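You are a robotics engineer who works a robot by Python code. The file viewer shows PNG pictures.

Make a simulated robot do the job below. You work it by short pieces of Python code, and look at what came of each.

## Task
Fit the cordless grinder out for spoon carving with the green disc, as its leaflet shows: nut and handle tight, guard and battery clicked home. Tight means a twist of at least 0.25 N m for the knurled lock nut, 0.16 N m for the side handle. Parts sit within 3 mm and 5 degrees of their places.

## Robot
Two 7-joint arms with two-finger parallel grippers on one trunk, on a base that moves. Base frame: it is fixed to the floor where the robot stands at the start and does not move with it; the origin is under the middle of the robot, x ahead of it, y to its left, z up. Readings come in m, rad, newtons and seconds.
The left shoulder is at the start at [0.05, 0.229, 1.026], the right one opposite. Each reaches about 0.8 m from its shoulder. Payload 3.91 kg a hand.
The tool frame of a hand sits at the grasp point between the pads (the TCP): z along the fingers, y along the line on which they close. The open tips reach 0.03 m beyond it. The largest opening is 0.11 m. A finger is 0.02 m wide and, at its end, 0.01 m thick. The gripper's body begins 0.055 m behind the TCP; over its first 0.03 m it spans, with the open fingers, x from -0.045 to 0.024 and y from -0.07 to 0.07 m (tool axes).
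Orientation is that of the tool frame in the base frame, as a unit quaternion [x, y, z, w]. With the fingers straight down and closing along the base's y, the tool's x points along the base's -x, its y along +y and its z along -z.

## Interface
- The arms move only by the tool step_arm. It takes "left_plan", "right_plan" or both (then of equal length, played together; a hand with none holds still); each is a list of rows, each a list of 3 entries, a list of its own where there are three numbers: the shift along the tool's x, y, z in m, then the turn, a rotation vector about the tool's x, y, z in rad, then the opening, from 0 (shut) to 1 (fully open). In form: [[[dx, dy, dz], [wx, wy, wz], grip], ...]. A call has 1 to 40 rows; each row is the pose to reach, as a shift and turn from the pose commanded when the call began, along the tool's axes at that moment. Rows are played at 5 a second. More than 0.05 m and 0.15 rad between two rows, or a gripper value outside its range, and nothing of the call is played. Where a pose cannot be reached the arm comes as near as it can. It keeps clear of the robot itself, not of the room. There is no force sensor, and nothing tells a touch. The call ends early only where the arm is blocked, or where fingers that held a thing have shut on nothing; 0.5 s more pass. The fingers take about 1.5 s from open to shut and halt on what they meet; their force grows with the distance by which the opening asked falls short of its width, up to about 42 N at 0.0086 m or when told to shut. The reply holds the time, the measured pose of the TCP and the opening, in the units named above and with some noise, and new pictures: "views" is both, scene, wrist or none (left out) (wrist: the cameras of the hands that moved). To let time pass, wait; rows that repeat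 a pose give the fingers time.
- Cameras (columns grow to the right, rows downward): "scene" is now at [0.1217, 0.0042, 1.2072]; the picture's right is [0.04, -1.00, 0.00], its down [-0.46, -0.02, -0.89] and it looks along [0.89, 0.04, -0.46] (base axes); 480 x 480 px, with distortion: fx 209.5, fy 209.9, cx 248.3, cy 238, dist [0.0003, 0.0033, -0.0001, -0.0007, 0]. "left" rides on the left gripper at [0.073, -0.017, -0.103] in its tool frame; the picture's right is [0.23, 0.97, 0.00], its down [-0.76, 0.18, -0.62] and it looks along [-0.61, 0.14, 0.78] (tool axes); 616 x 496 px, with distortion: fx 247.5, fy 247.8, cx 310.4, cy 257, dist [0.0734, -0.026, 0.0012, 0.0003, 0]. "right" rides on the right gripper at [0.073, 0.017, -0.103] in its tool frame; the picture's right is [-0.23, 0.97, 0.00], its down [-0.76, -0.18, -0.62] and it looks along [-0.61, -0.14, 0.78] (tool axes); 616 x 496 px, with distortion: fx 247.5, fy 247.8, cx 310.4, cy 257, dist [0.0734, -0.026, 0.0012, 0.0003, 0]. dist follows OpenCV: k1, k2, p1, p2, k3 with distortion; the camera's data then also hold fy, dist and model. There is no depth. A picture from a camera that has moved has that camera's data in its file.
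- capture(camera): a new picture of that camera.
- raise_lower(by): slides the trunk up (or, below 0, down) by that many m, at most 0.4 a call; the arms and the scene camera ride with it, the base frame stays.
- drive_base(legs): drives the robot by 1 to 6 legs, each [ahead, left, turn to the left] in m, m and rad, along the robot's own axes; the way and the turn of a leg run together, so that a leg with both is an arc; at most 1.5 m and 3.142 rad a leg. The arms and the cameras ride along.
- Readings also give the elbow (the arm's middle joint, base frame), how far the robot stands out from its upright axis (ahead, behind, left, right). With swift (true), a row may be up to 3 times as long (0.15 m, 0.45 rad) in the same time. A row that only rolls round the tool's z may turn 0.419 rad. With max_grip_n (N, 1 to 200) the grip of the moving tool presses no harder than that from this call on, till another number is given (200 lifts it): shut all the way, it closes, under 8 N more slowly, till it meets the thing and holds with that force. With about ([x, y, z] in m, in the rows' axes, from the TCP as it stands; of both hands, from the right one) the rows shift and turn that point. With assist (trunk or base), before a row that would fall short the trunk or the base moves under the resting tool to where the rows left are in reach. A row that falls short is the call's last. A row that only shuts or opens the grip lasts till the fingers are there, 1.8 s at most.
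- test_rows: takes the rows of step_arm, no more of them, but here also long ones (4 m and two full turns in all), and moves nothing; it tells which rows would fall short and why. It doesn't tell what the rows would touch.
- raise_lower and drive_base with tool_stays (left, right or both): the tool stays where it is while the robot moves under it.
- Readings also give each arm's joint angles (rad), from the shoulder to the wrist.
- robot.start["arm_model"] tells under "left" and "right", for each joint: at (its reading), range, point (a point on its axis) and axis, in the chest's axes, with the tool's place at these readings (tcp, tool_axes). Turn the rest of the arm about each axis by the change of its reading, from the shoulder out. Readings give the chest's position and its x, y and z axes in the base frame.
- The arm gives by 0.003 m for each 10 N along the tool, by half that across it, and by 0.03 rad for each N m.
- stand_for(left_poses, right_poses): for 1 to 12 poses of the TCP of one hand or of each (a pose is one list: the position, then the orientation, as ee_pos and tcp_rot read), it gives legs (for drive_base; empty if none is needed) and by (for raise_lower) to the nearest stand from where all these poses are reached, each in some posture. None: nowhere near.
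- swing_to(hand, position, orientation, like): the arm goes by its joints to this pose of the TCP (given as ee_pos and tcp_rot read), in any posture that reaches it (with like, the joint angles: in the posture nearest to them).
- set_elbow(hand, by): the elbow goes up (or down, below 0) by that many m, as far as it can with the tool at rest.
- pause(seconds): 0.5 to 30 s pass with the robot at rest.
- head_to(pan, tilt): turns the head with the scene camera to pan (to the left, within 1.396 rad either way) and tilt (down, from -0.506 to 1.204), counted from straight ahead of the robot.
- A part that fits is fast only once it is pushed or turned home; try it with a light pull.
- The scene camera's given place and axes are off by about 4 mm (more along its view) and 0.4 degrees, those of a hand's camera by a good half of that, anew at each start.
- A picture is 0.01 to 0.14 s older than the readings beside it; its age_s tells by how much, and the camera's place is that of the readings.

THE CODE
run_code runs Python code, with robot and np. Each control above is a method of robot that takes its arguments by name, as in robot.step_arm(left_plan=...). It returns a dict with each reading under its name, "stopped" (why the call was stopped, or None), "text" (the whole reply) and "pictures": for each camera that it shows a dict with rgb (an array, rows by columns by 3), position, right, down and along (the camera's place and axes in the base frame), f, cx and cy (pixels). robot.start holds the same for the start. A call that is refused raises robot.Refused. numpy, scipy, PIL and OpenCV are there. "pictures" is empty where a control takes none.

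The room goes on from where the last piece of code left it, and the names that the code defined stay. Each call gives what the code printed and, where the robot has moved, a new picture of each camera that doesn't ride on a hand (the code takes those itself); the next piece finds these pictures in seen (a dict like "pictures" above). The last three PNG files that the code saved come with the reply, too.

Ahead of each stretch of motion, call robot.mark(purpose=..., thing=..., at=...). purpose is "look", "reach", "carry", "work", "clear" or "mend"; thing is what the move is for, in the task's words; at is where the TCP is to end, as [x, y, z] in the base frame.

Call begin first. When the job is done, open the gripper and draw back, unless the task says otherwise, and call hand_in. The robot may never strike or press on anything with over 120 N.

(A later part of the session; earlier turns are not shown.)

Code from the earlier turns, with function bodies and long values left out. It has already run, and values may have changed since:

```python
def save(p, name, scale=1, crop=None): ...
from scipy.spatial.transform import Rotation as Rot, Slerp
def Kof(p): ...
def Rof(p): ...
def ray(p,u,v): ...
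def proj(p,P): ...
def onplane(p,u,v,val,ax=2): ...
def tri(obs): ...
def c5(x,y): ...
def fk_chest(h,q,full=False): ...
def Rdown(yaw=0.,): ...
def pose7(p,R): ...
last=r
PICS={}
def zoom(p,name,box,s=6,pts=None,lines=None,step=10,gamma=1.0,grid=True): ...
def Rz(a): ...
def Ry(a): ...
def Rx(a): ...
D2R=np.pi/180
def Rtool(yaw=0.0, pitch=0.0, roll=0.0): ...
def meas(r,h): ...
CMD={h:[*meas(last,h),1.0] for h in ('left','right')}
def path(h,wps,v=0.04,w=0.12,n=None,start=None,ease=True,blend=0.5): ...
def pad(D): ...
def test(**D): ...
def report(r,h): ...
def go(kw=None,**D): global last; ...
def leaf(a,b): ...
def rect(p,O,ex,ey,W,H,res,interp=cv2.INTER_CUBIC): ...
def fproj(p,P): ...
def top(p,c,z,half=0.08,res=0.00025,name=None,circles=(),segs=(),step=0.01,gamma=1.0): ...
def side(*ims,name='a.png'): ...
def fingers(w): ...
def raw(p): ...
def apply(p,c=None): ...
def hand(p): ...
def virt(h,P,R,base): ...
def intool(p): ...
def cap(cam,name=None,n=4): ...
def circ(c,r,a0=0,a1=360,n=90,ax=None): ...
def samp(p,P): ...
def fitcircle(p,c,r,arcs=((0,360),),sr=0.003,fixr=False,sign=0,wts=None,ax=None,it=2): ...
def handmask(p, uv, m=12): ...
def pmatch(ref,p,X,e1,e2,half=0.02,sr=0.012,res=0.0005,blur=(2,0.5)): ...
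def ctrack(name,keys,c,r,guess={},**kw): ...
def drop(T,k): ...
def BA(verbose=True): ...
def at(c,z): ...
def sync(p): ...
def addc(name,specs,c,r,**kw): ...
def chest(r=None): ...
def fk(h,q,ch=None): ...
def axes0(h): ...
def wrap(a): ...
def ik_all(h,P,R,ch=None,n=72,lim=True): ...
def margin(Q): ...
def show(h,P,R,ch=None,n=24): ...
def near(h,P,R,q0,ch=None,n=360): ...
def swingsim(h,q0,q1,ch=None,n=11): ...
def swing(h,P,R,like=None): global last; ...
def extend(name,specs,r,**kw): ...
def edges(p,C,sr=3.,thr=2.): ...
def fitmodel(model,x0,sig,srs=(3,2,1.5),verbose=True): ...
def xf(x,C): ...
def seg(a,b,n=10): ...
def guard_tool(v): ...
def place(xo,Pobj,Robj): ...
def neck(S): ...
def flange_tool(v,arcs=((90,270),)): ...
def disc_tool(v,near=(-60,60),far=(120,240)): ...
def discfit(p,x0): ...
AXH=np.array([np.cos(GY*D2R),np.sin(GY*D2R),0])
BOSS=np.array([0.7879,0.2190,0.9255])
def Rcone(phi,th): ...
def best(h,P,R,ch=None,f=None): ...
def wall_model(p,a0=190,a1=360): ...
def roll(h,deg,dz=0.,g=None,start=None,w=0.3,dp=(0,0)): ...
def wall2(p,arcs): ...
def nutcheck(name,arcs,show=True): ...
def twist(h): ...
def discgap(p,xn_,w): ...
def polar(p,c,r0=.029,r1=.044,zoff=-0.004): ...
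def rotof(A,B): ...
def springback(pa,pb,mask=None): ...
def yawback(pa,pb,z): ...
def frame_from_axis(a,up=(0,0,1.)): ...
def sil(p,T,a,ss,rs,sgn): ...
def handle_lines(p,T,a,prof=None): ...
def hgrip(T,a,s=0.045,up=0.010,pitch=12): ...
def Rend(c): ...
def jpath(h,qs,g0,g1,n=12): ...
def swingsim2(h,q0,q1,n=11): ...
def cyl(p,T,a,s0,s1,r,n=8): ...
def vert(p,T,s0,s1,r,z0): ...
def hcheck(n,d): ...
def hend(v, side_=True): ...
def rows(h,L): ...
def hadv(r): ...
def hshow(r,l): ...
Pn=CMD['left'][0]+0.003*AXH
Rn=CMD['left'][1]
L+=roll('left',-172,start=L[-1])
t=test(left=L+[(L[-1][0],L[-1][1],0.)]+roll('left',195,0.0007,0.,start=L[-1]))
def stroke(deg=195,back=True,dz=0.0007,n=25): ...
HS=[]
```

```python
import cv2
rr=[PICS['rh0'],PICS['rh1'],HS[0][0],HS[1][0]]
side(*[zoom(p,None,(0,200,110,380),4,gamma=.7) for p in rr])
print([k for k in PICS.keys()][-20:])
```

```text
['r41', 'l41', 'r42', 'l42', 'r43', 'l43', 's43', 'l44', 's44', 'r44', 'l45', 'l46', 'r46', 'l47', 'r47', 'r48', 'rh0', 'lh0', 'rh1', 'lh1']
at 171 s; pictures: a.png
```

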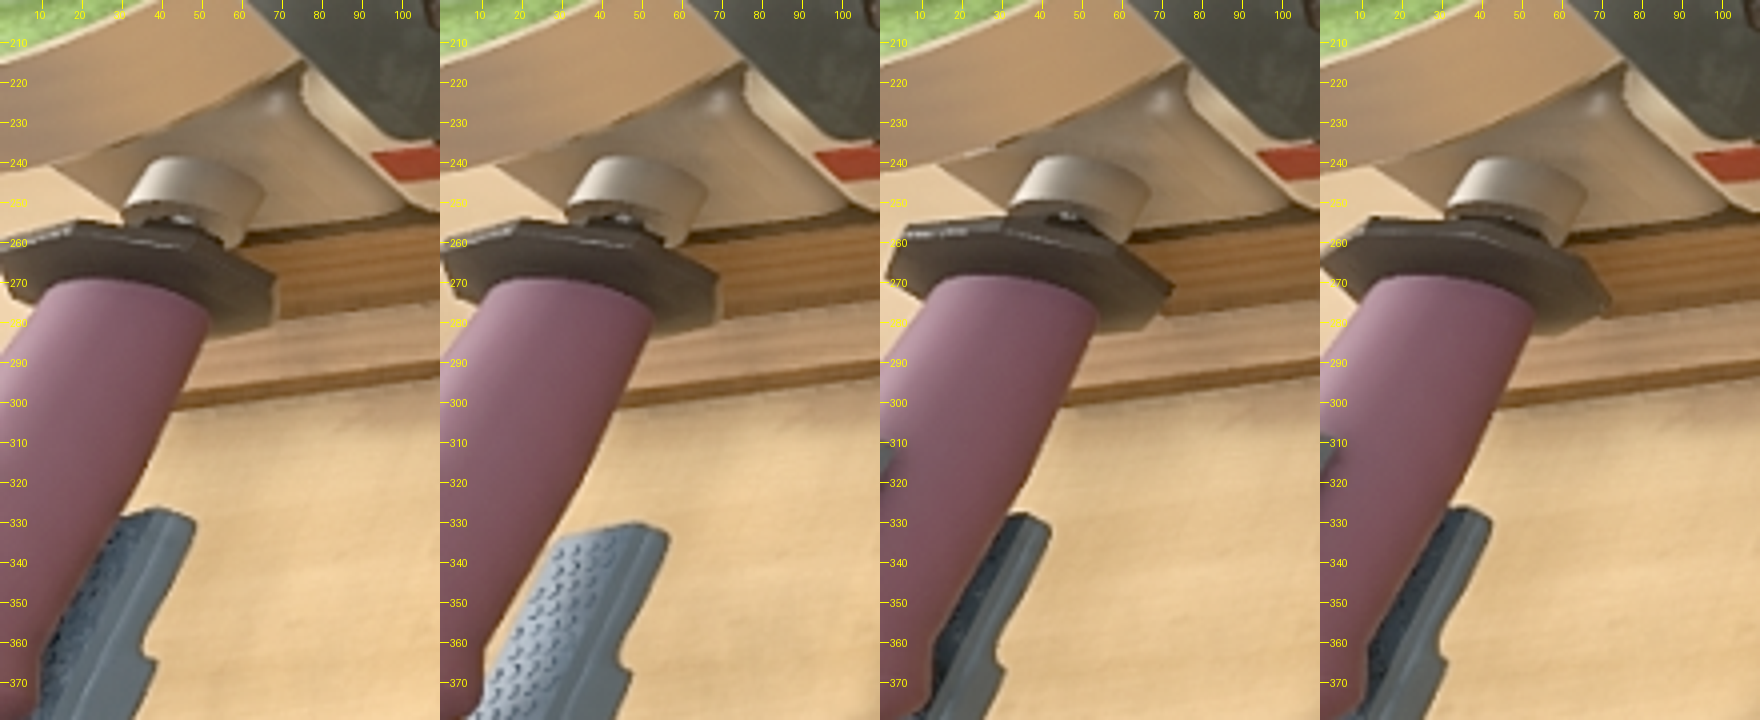

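```python
from scipy import ndimage as ndi, optimize as opt
def shift(a,b,mask,ch=None):
    """shift (du,dv) of b against a within mask"""
    f=lambda p:ndi.gaussian_filter(ch(p['rgb'].astype(float)) if ch else p['rgb'].astype(float).mean(2),0.7)
    A,B=f(a),f(b); v,u=np.nonzero(mask); Av=A[v,u]
    def res(x): 
        Bv=ndi.map_coordinates(B,[v+x[1],u+x[0]],order=3,mode='nearest'); M=np.c_[Bv,np.ones_like(Bv)]
        return M@np.linalg.lstsq(M,Av,rcond=None)[0]-Av
    return opt.least_squares(res,[0.01,0.01],diff_step=None,x_scale=1).x
def polymask(pts,shape=(496,616)):
    m=np.zeros(shape,np.uint8); cv2.fillPoly(m,[np.array(pts,np.int32)],1); return m>0
mb=polymask([(31,246),(37,236),(50,235),(69,245),(66,255),(58,253),(45,250)])
mg=polymask([(5,278),(13,265),(35,265),(56,274),(52,284),(45,281),(30,274),(15,275),(9,281)])
mw=polymask([(60,290),(110,285),(110,302),(55,306)])
pink=lambda I:I[...,0]+I[...,2]-2*I[...,1]
ref=PICS['rh1']
ax=(proj(ref,BOSS-0.02*AXH+0.001*AXH+np.array([0,-.007,.012]))[0]-proj(ref,BOSS-0.02*AXH+np.array([0,-.007,.012]))[0]); print('px per mm along axis',ax)
def hadv2(p,verbose=True):
    sb,sg,sw=shift(ref,p,mb),shift(ref,p,mg),shift(ref,p,mw)
    d=sg-sb
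    if verbose: print('boss',sb.round(2),'grip',sg.round(2),'wood',sw.round(2),'adv mm',round(d@ax/(ax@ax),2))
    return d@ax/(ax@ax)
for k in ('r44','r46','r47','r48','rh0'): print(k,end=' '); hadv2(PICS[k])
for p,_ in HS: hadv2(p)
side(*[zoom(p,None,(15,230,75,285),10,gamma=.7) for p in rr[1:]])
```

```text
px per mm along axis [ 0.557  -0.9052]
r44 boss [-5.7   8.71] grip [16.28 -6.98] wood [-17.39  -1.89] adv mm 23.41
r46 boss [-4.17 -2.44] grip [18.37 -2.43] wood [39.47 -8.41] adv mm 11.11
r47 boss [ 1.39 -1.04] grip [ 1.48 -1.26] wood [ 0.58 -0.49] adv mm 0.22
r48 boss [-0.79  0.17] grip [-0.89  0.26] wood [0.45 0.14] adv mm -0.13
rh0 boss [-0.8   0.17] grip [-0.88  0.26] wood [0.46 0.14] adv mm -0.11
boss [ 0.73 -0.16] grip [ 1.55 -0.95] wood [-1.28 -0.13] adv mm 1.04
boss [-0.19  0.26] grip [ 0.56 -0.78] wood [ 0.06 -0.01] adv mm 1.2
at 171 s; pictures: a.png
```

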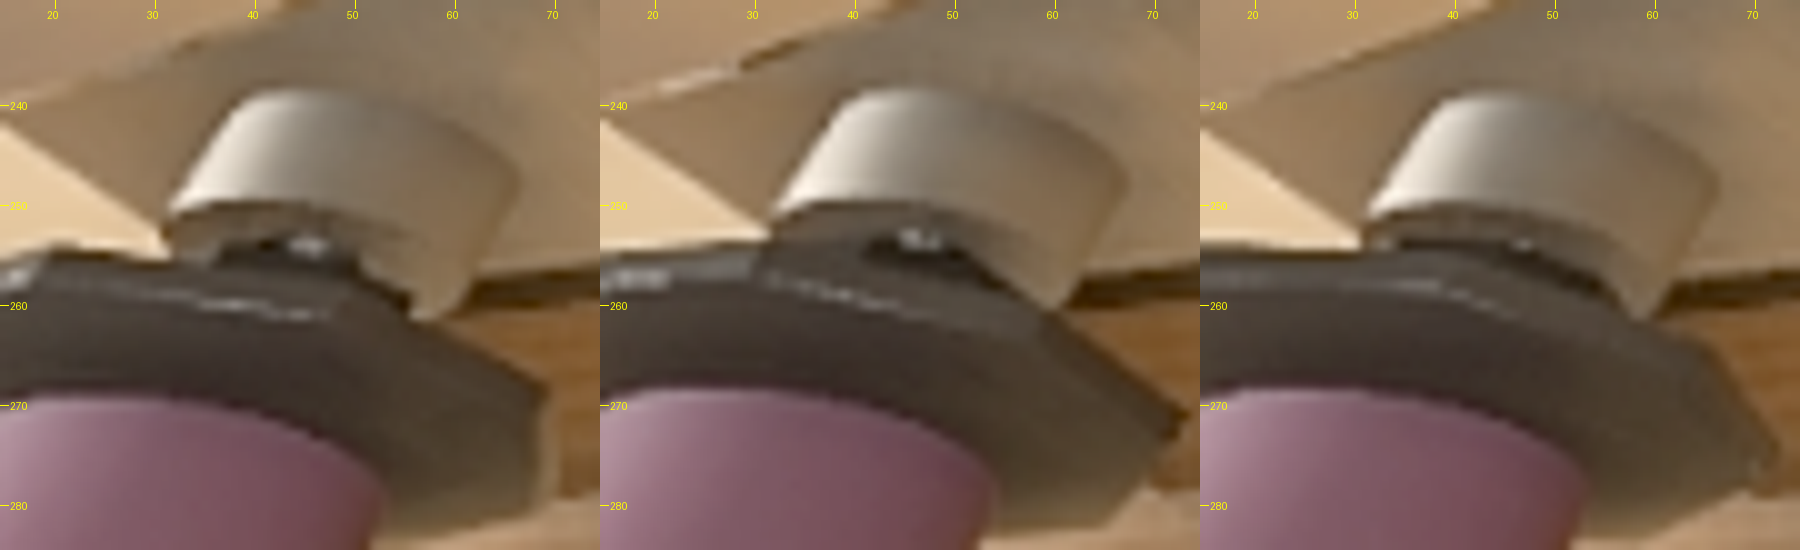

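```python
stroke(195,back=195); hadv2(HS[-1][0])
```

```text
TEST 28 every row is in reach
left t 178.4 pos [0.6908 0.2136 0.9251] err mm [ 0.9  1.9 -0.4] rot err(base) mrad [ 3.9 -0.5  2.2] open 0.0342 
   q [ 0.902  0.337 -1.97   1.948 -0.771 -1.857 -2.976] elbow [0.5487 0.4813 1.0135] chest [0.2932 0.1443 1.2046] stopped None
twist 3.8620805400545435 (np.float64(1.22), array([-1.48,  1.49]), array([-0.26,  2.59]))
boss [0.25 0.14] grip [ 1.39 -1.48] wood [-0.53 -0.05] adv mm 1.87
at 178 s; pictures: scene, a.png
```

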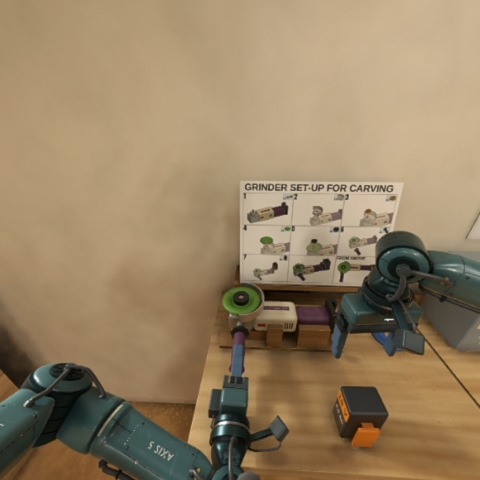

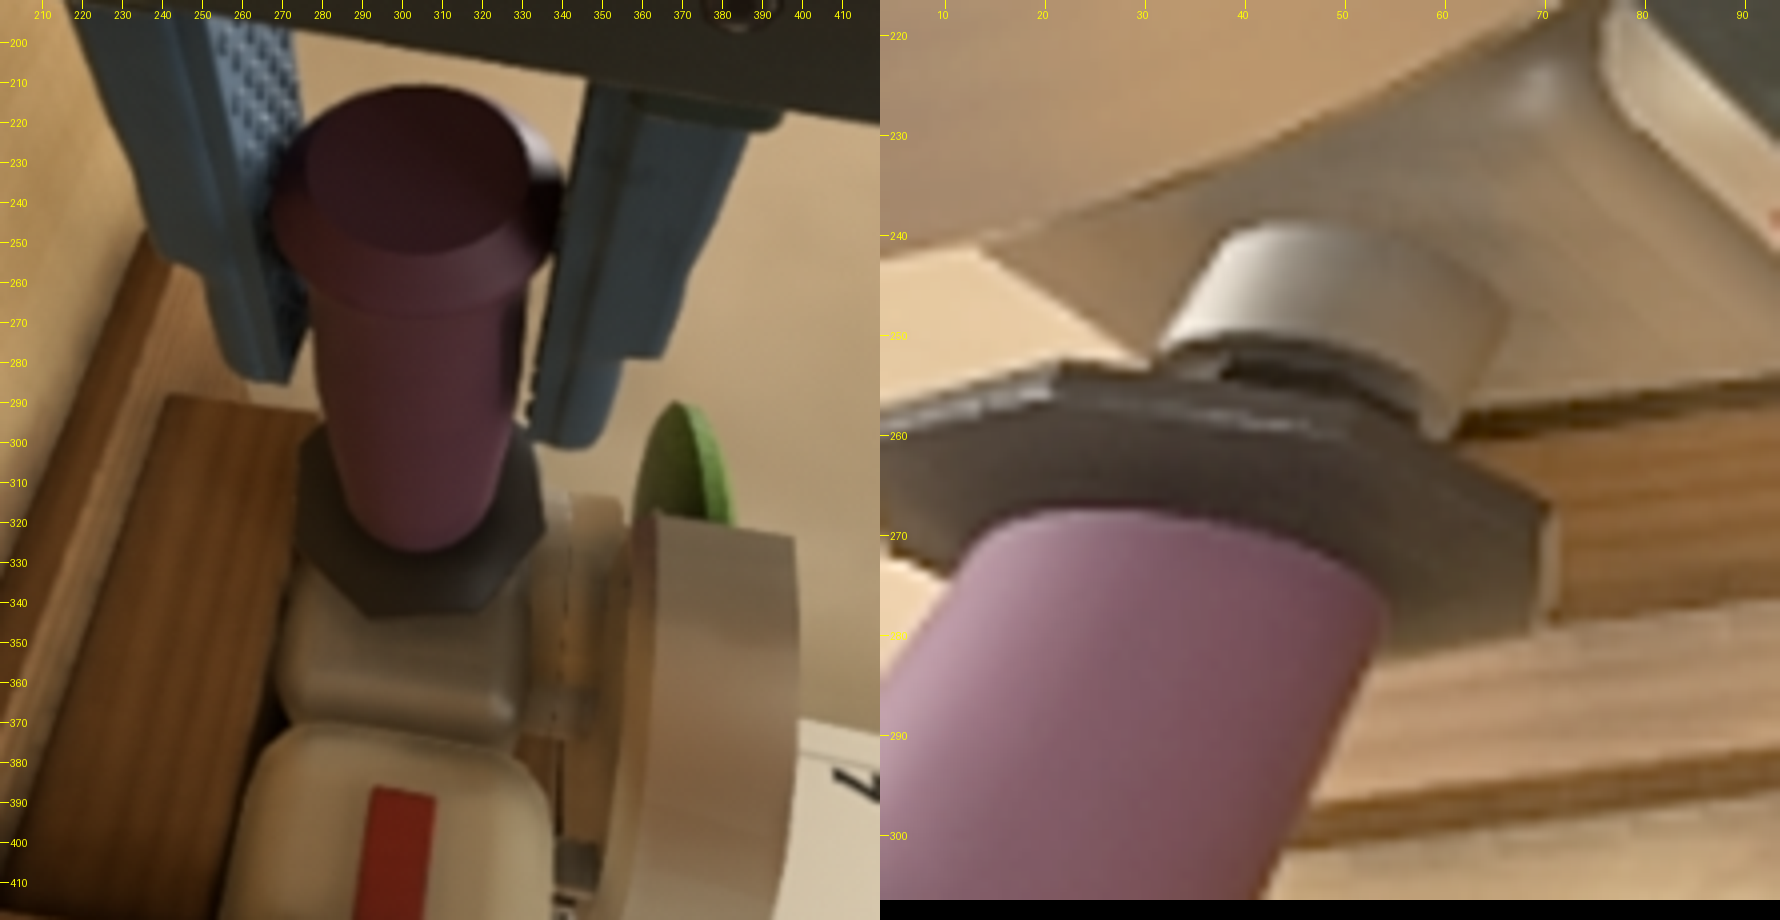

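```python
stroke(195,back=195); hadv2(HS[-1][0])
```

```text
TEST 28 every row is in reach
left t 185.6 pos [0.6913 0.2131 0.9252] err mm [ 0.7  1.3 -0.3] rot err(base) mrad [-3.2  0.2  1.2] open 0.0342 
   q [ 0.899  0.337 -1.967  1.944 -0.773 -1.855 -2.971] elbow [0.544  0.4824 1.0118] chest [0.2936 0.1443 1.2052] stopped None
twist -3.1285082911740583 (np.float64(3.64), array([-0.76,  2.26]), array([2.88, 3.51]))
boss [0.29 0.68] grip [ 2.08 -1.64] wood [0.69 0.05] adv mm 2.74
at 186 s; pictures: scene, a.png
```

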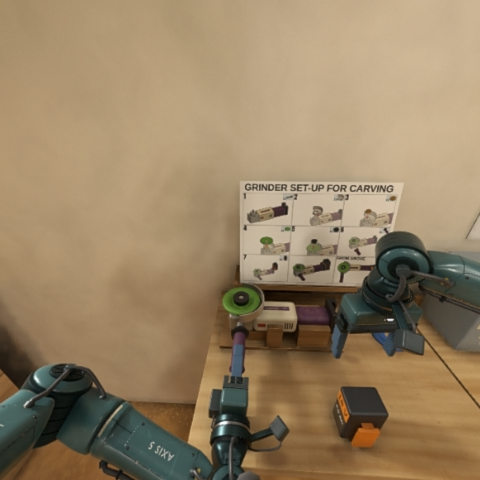

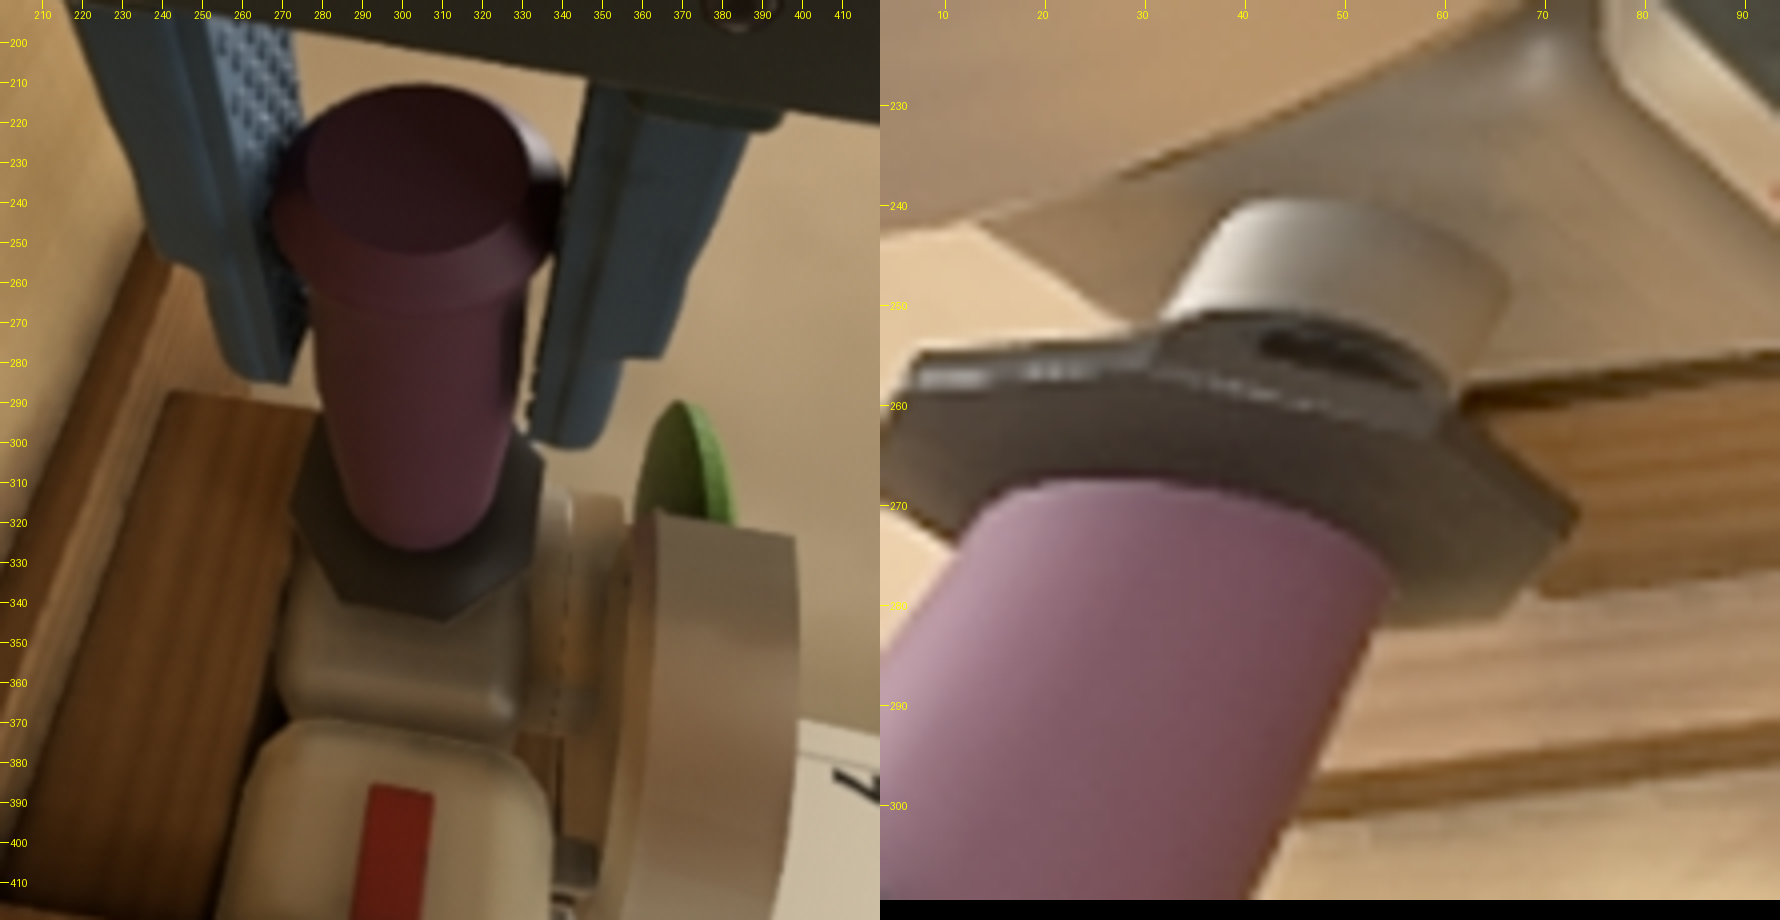

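```python
stroke(195,back=195,n=18); hadv2(HS[-1][0])
```

```text
TEST 28 every row is in reach
left t 193.0 pos [0.691  0.2119 0.9262] err mm [-0.3  0.   0.7] rot err(base) mrad [5.7 1.6 0.2] open 0.0342 
   q [ 0.888  0.342 -1.953  1.946 -0.782 -1.84  -2.986] elbow [0.5445 0.4809 1.0114] chest [0.2933 0.144  1.2045] stopped None
twist 5.852951360128228 (np.float64(4.42), array([-0.64,  2.34]), array([3.78, 3.64]))
boss [0.01 0.51] grip [ 2.04 -2.3 ] wood [-0.16 -0.02] adv mm 3.25
at 193 s; pictures: scene, a.png
```

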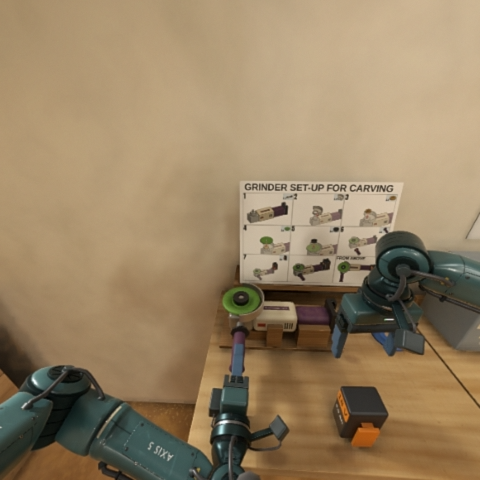

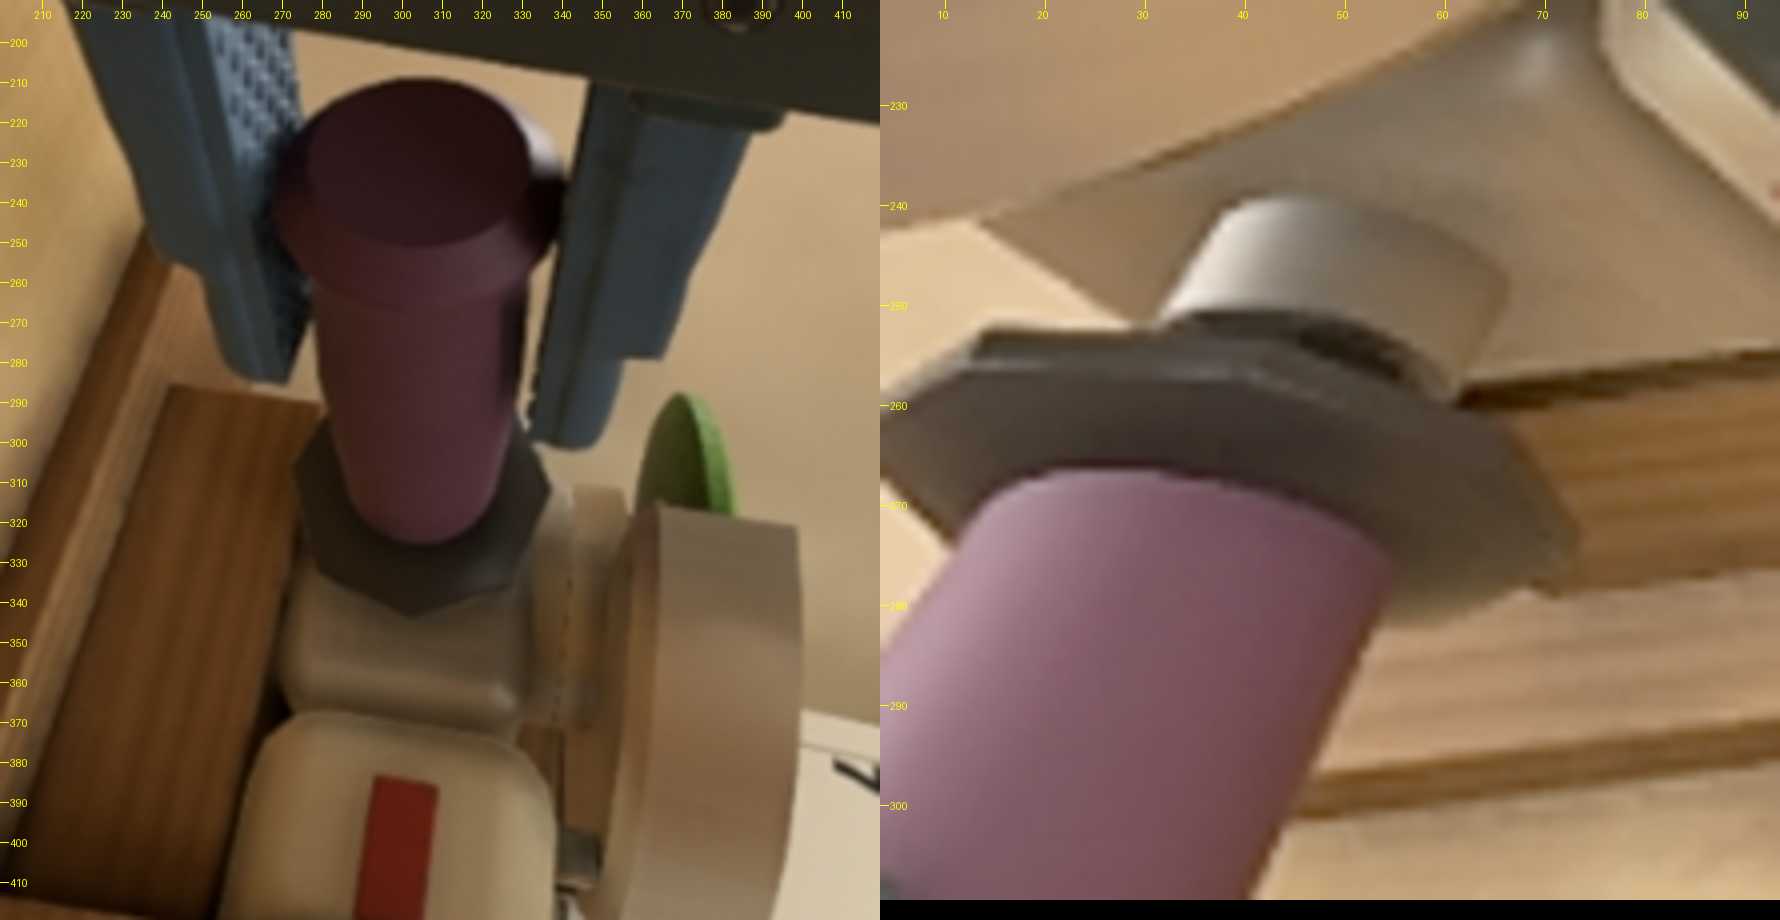

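```python
stroke(195,back=195,n=18); hadv2(HS[-1][0])
```

```text
TEST 28 every row is in reach
left t 200.6 pos [0.6914 0.2123 0.9249] err mm [-0.6  0.4 -0.6] rot err(base) mrad [-1.2  2.3  1.3] open 0.0342 
   q [ 0.892  0.344 -1.953  1.944 -0.782 -1.836 -2.979] elbow [0.5446 0.4837 1.0117] chest [0.2932 0.1443 1.2045] stopped None
twist -1.0487967955159192 (np.float64(5.28), array([-0.73,  1.02]), array([4.55, 3.69]))
boss [0.52 0.39] grip [ 3.01 -3.21] wood [-0.36 -0.07] adv mm 4.11
at 201 s; pictures: scene, a.png
```

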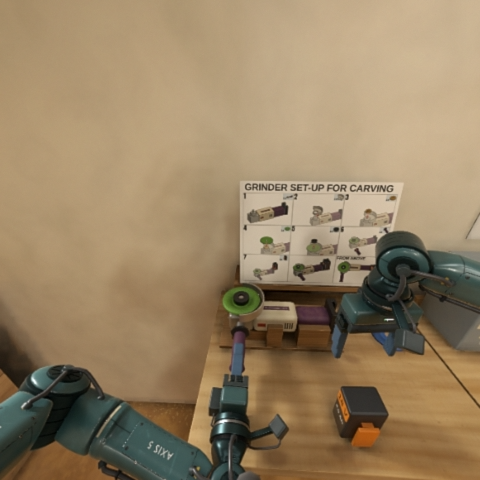

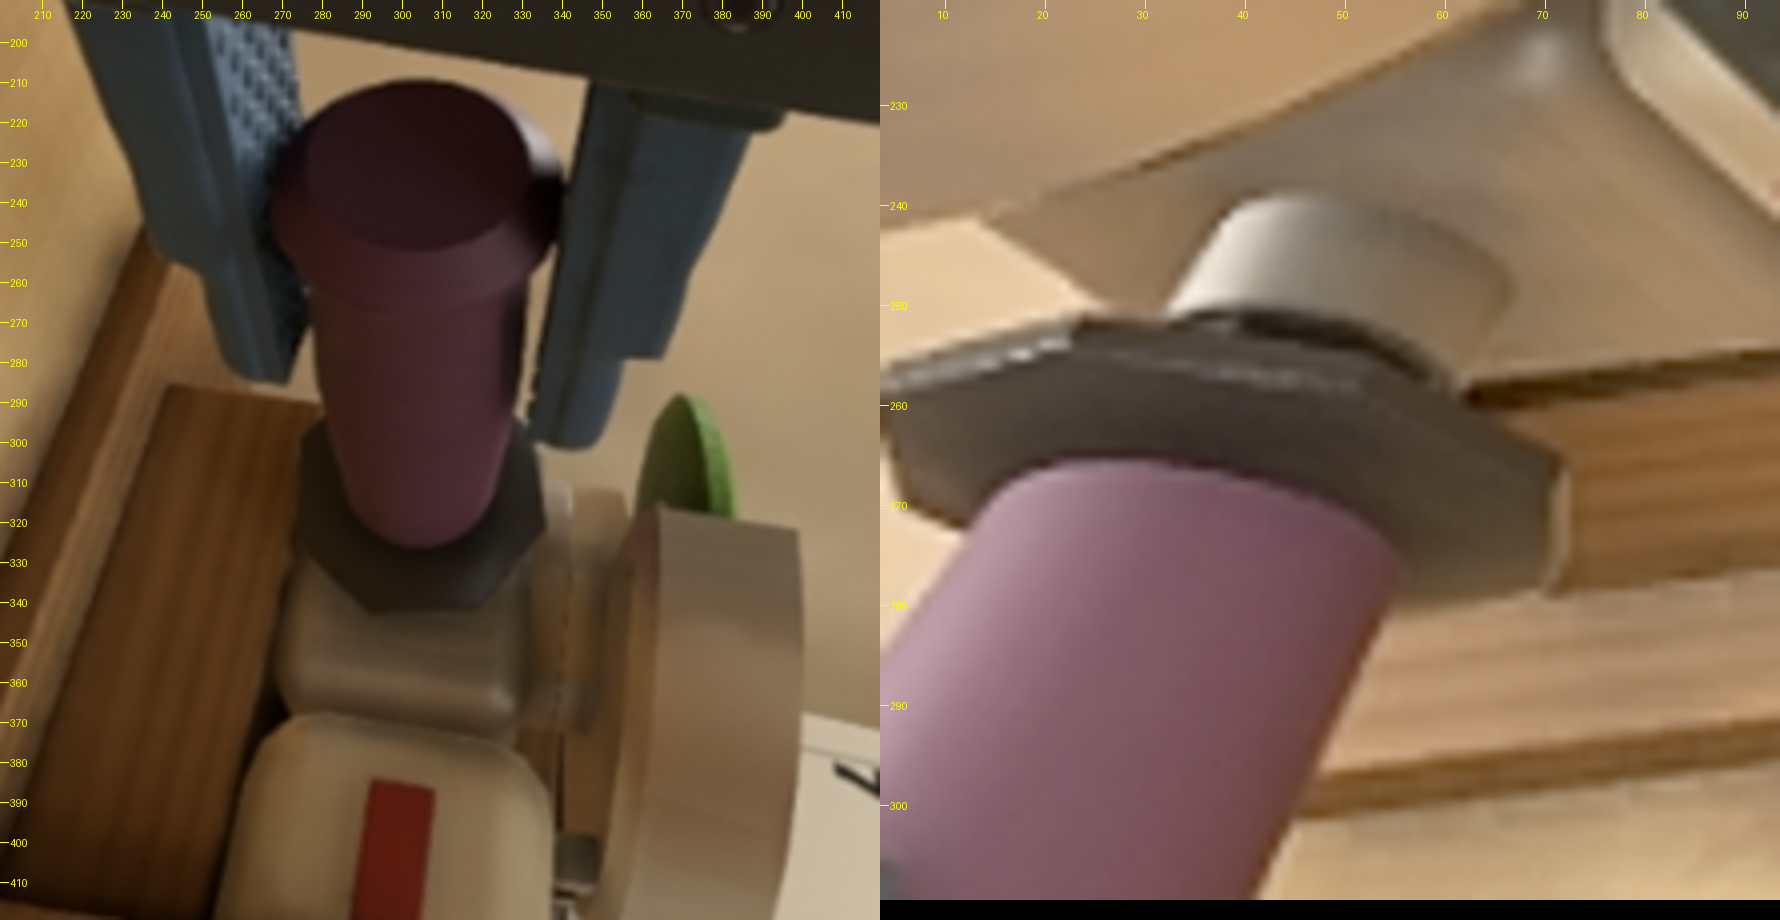

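```python
stroke(122,back=195,dz=0.0004,n=18); hadv2(HS[-1][0])
```

```text
TEST 24 every row is in reach
left t 207.5 pos [0.6935 0.2117 0.9244] err mm [ 1.1 -0.2 -1.1] rot err(base) mrad [-5.1  2.2  1.2] open 0.0342 
   q [ 0.661  0.398 -1.714  1.937 -0.955 -1.667 -1.845] elbow [0.4942 0.4919 0.9716] chest [0.2932 0.1445 1.2048] stopped None
twist -4.904048253896457 (np.float64(5.68), array([-0.83,  0.77]), array([4.85, 3.79]))
boss [0.72 0.19] grip [ 3.35 -3.65] wood [ 0.4  -0.18] adv mm 4.37
at 207 s; pictures: scene, a.png
```

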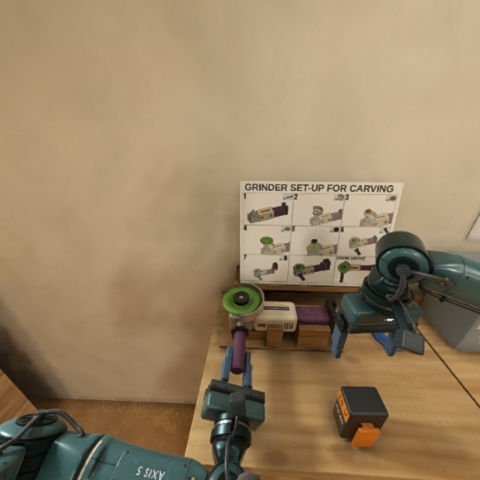

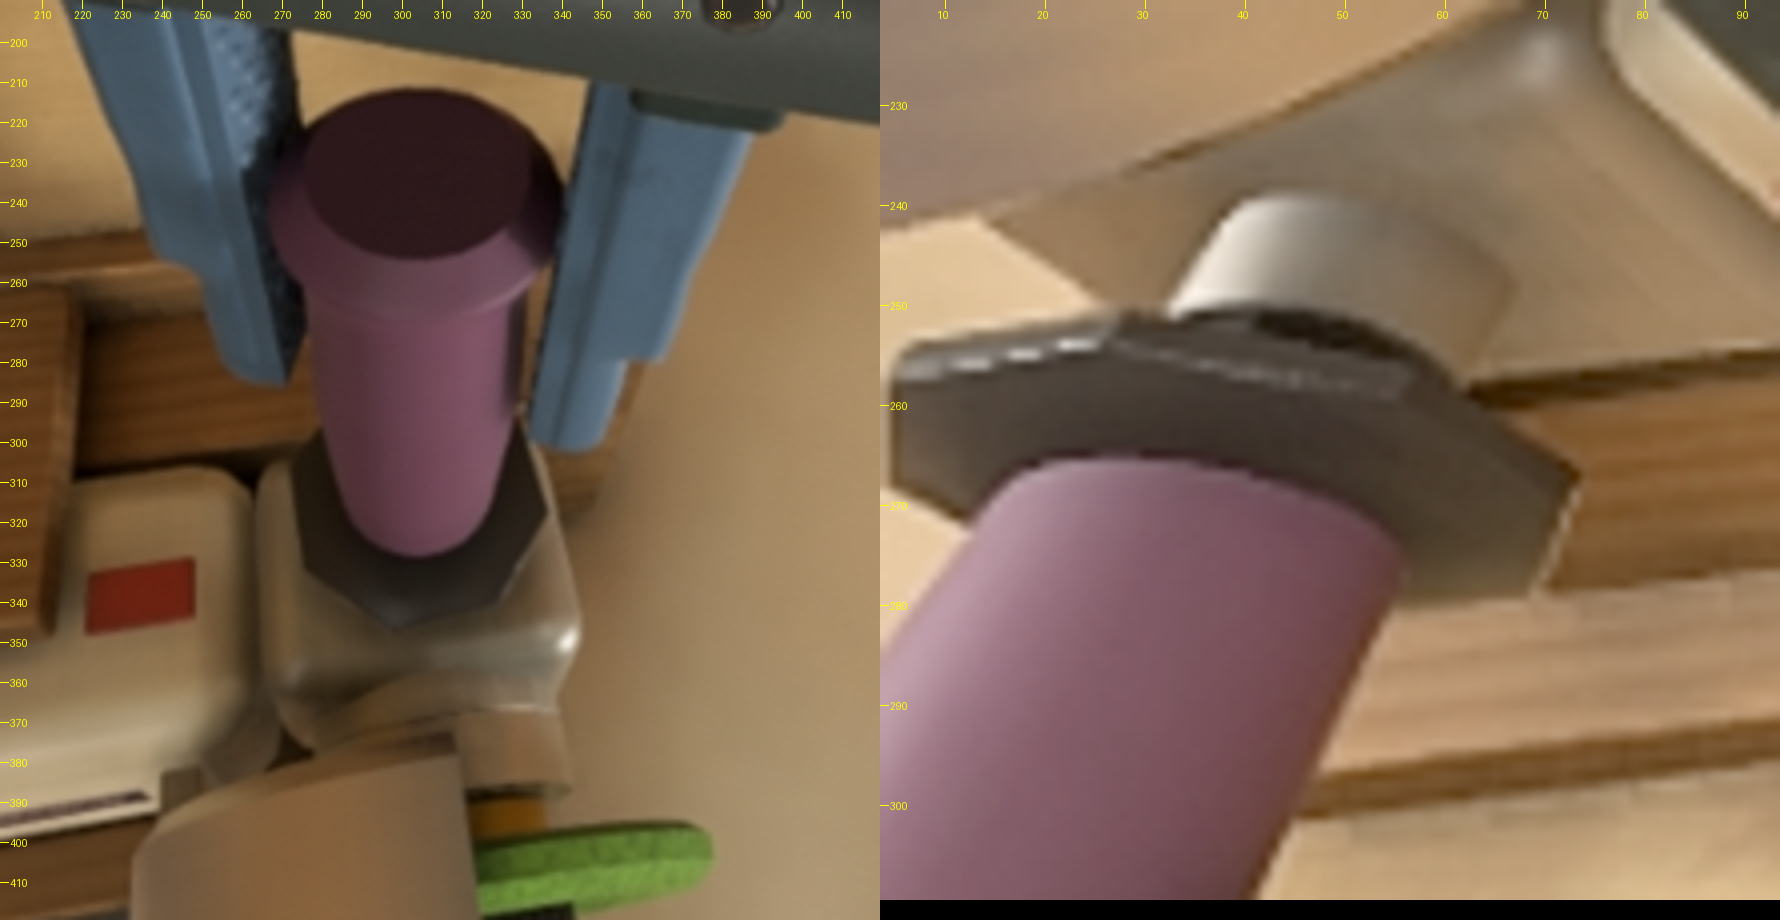

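```python
P,R,g=CMD['left']
l0=cap('left','lt0'); r0=cap('right','rt0')
q0=np.array(last['left_joint angles'])
go(dict(max_grip_n=200),left=[(P,R,0.),(P,R@Rz(2.5*D2R),0.),(P,R@Rz(5*D2R),0.)])
print('twist',twist('left'))
l1=cap('left','lt1'); r1=cap('right','rt1'); hadv2(r1)
side(zoom(l0,None,(200,250,420,420),4),zoom(l1,None,(200,250,420,420),4))
side(zoom(r0,None,(0,230,85,290),10,gamma=.7),zoom(r1,None,(0,230,85,290),10,gamma=.7),name='b.png')
for p in (l0,l1):
    Pp,Rp=hand(p); print(Rot.from_matrix(CMD['left'][1].T@Rp).as_rotvec()*1000)
```

```text
left t 208.3 pos [0.6926 0.2113 0.9257] err mm [ 0.2 -0.6  0.2] rot err(base) mrad [-21.6  -3.2  -0.6] open 0.0335 
   q [ 0.672  0.396 -1.723  1.939 -0.953 -1.676 -1.911] elbow [0.4951 0.4916 0.9733] chest [0.2935 0.1444 1.2049] stopped None
twist -21.835956833446904
boss [0.32 0.51] grip [ 2.96 -3.31] wood [ 0.7 -0. ] adv mm 4.36
[  0.164   -3.5008 -88.5119]
[  3.9582   2.2224 -23.1535]
at 208 s; pictures: scene, a.png, b.png
```

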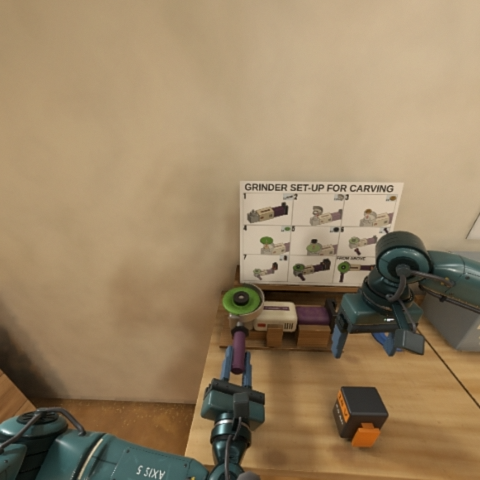

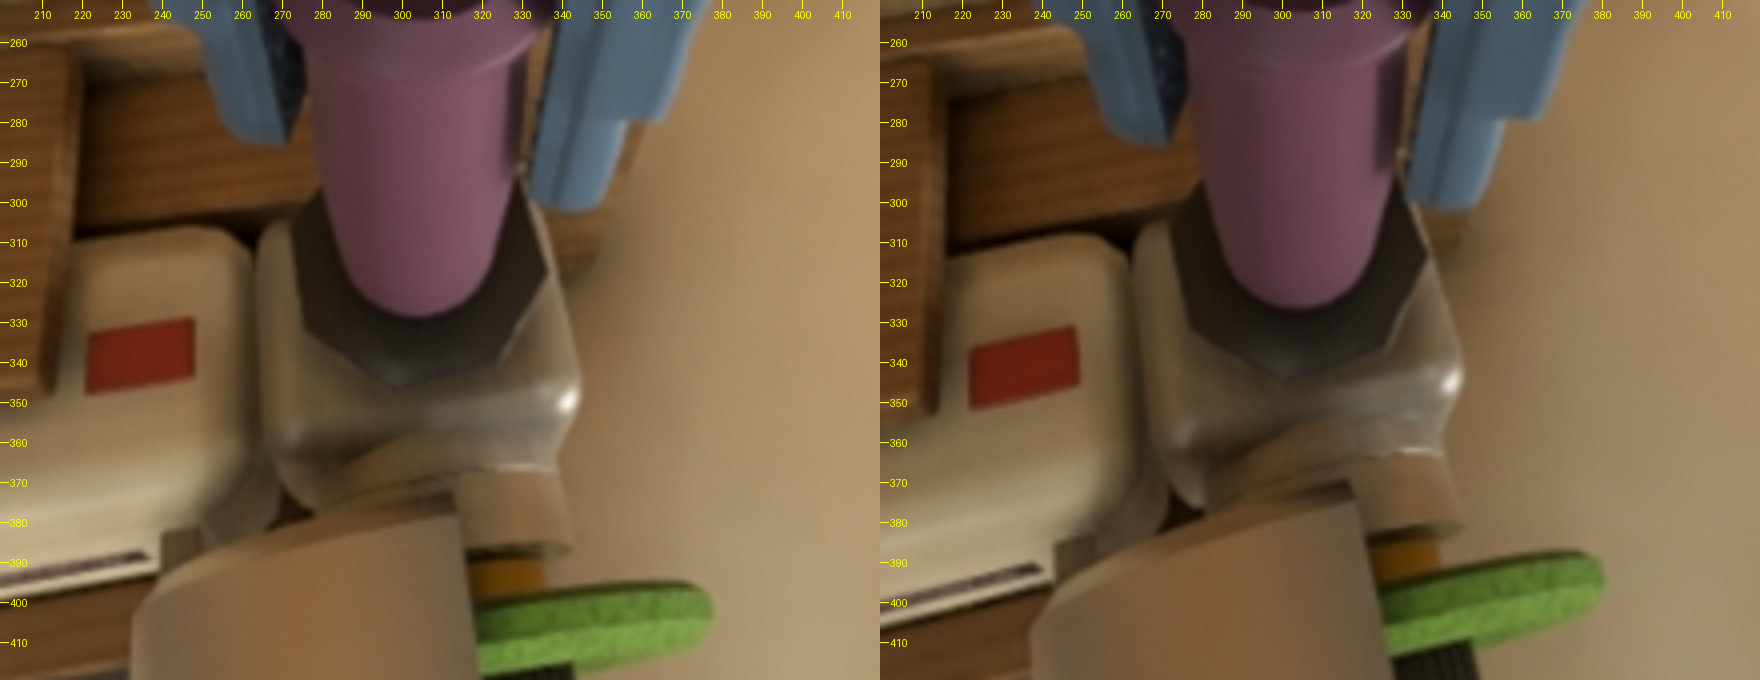

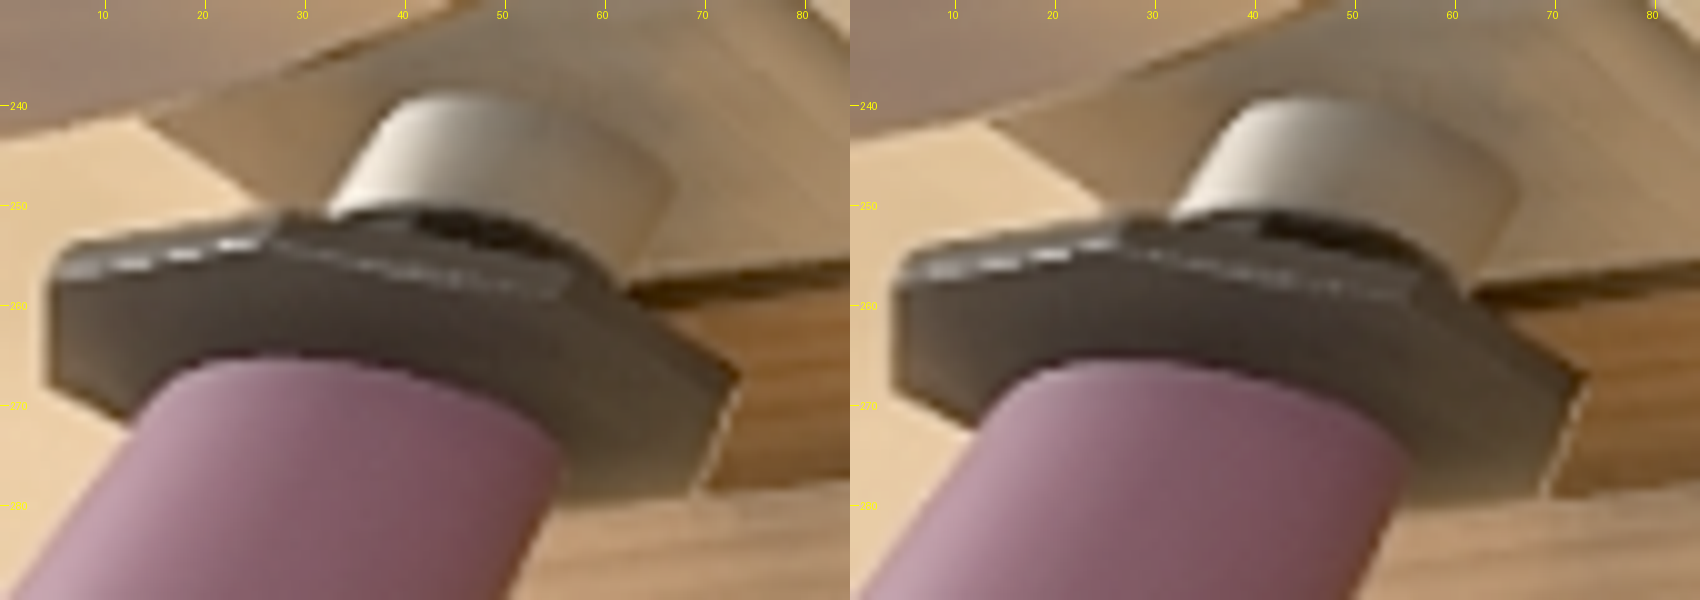

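```python
r=cap('right','rb0'); s=cap('scene','sb0')
zoom(r,'a.png',(0,0,616,496),2)
zoom(s,'b.png',(270,240,430,460),5)
```

```text
at 208 s; pictures: a.png, b.png
```

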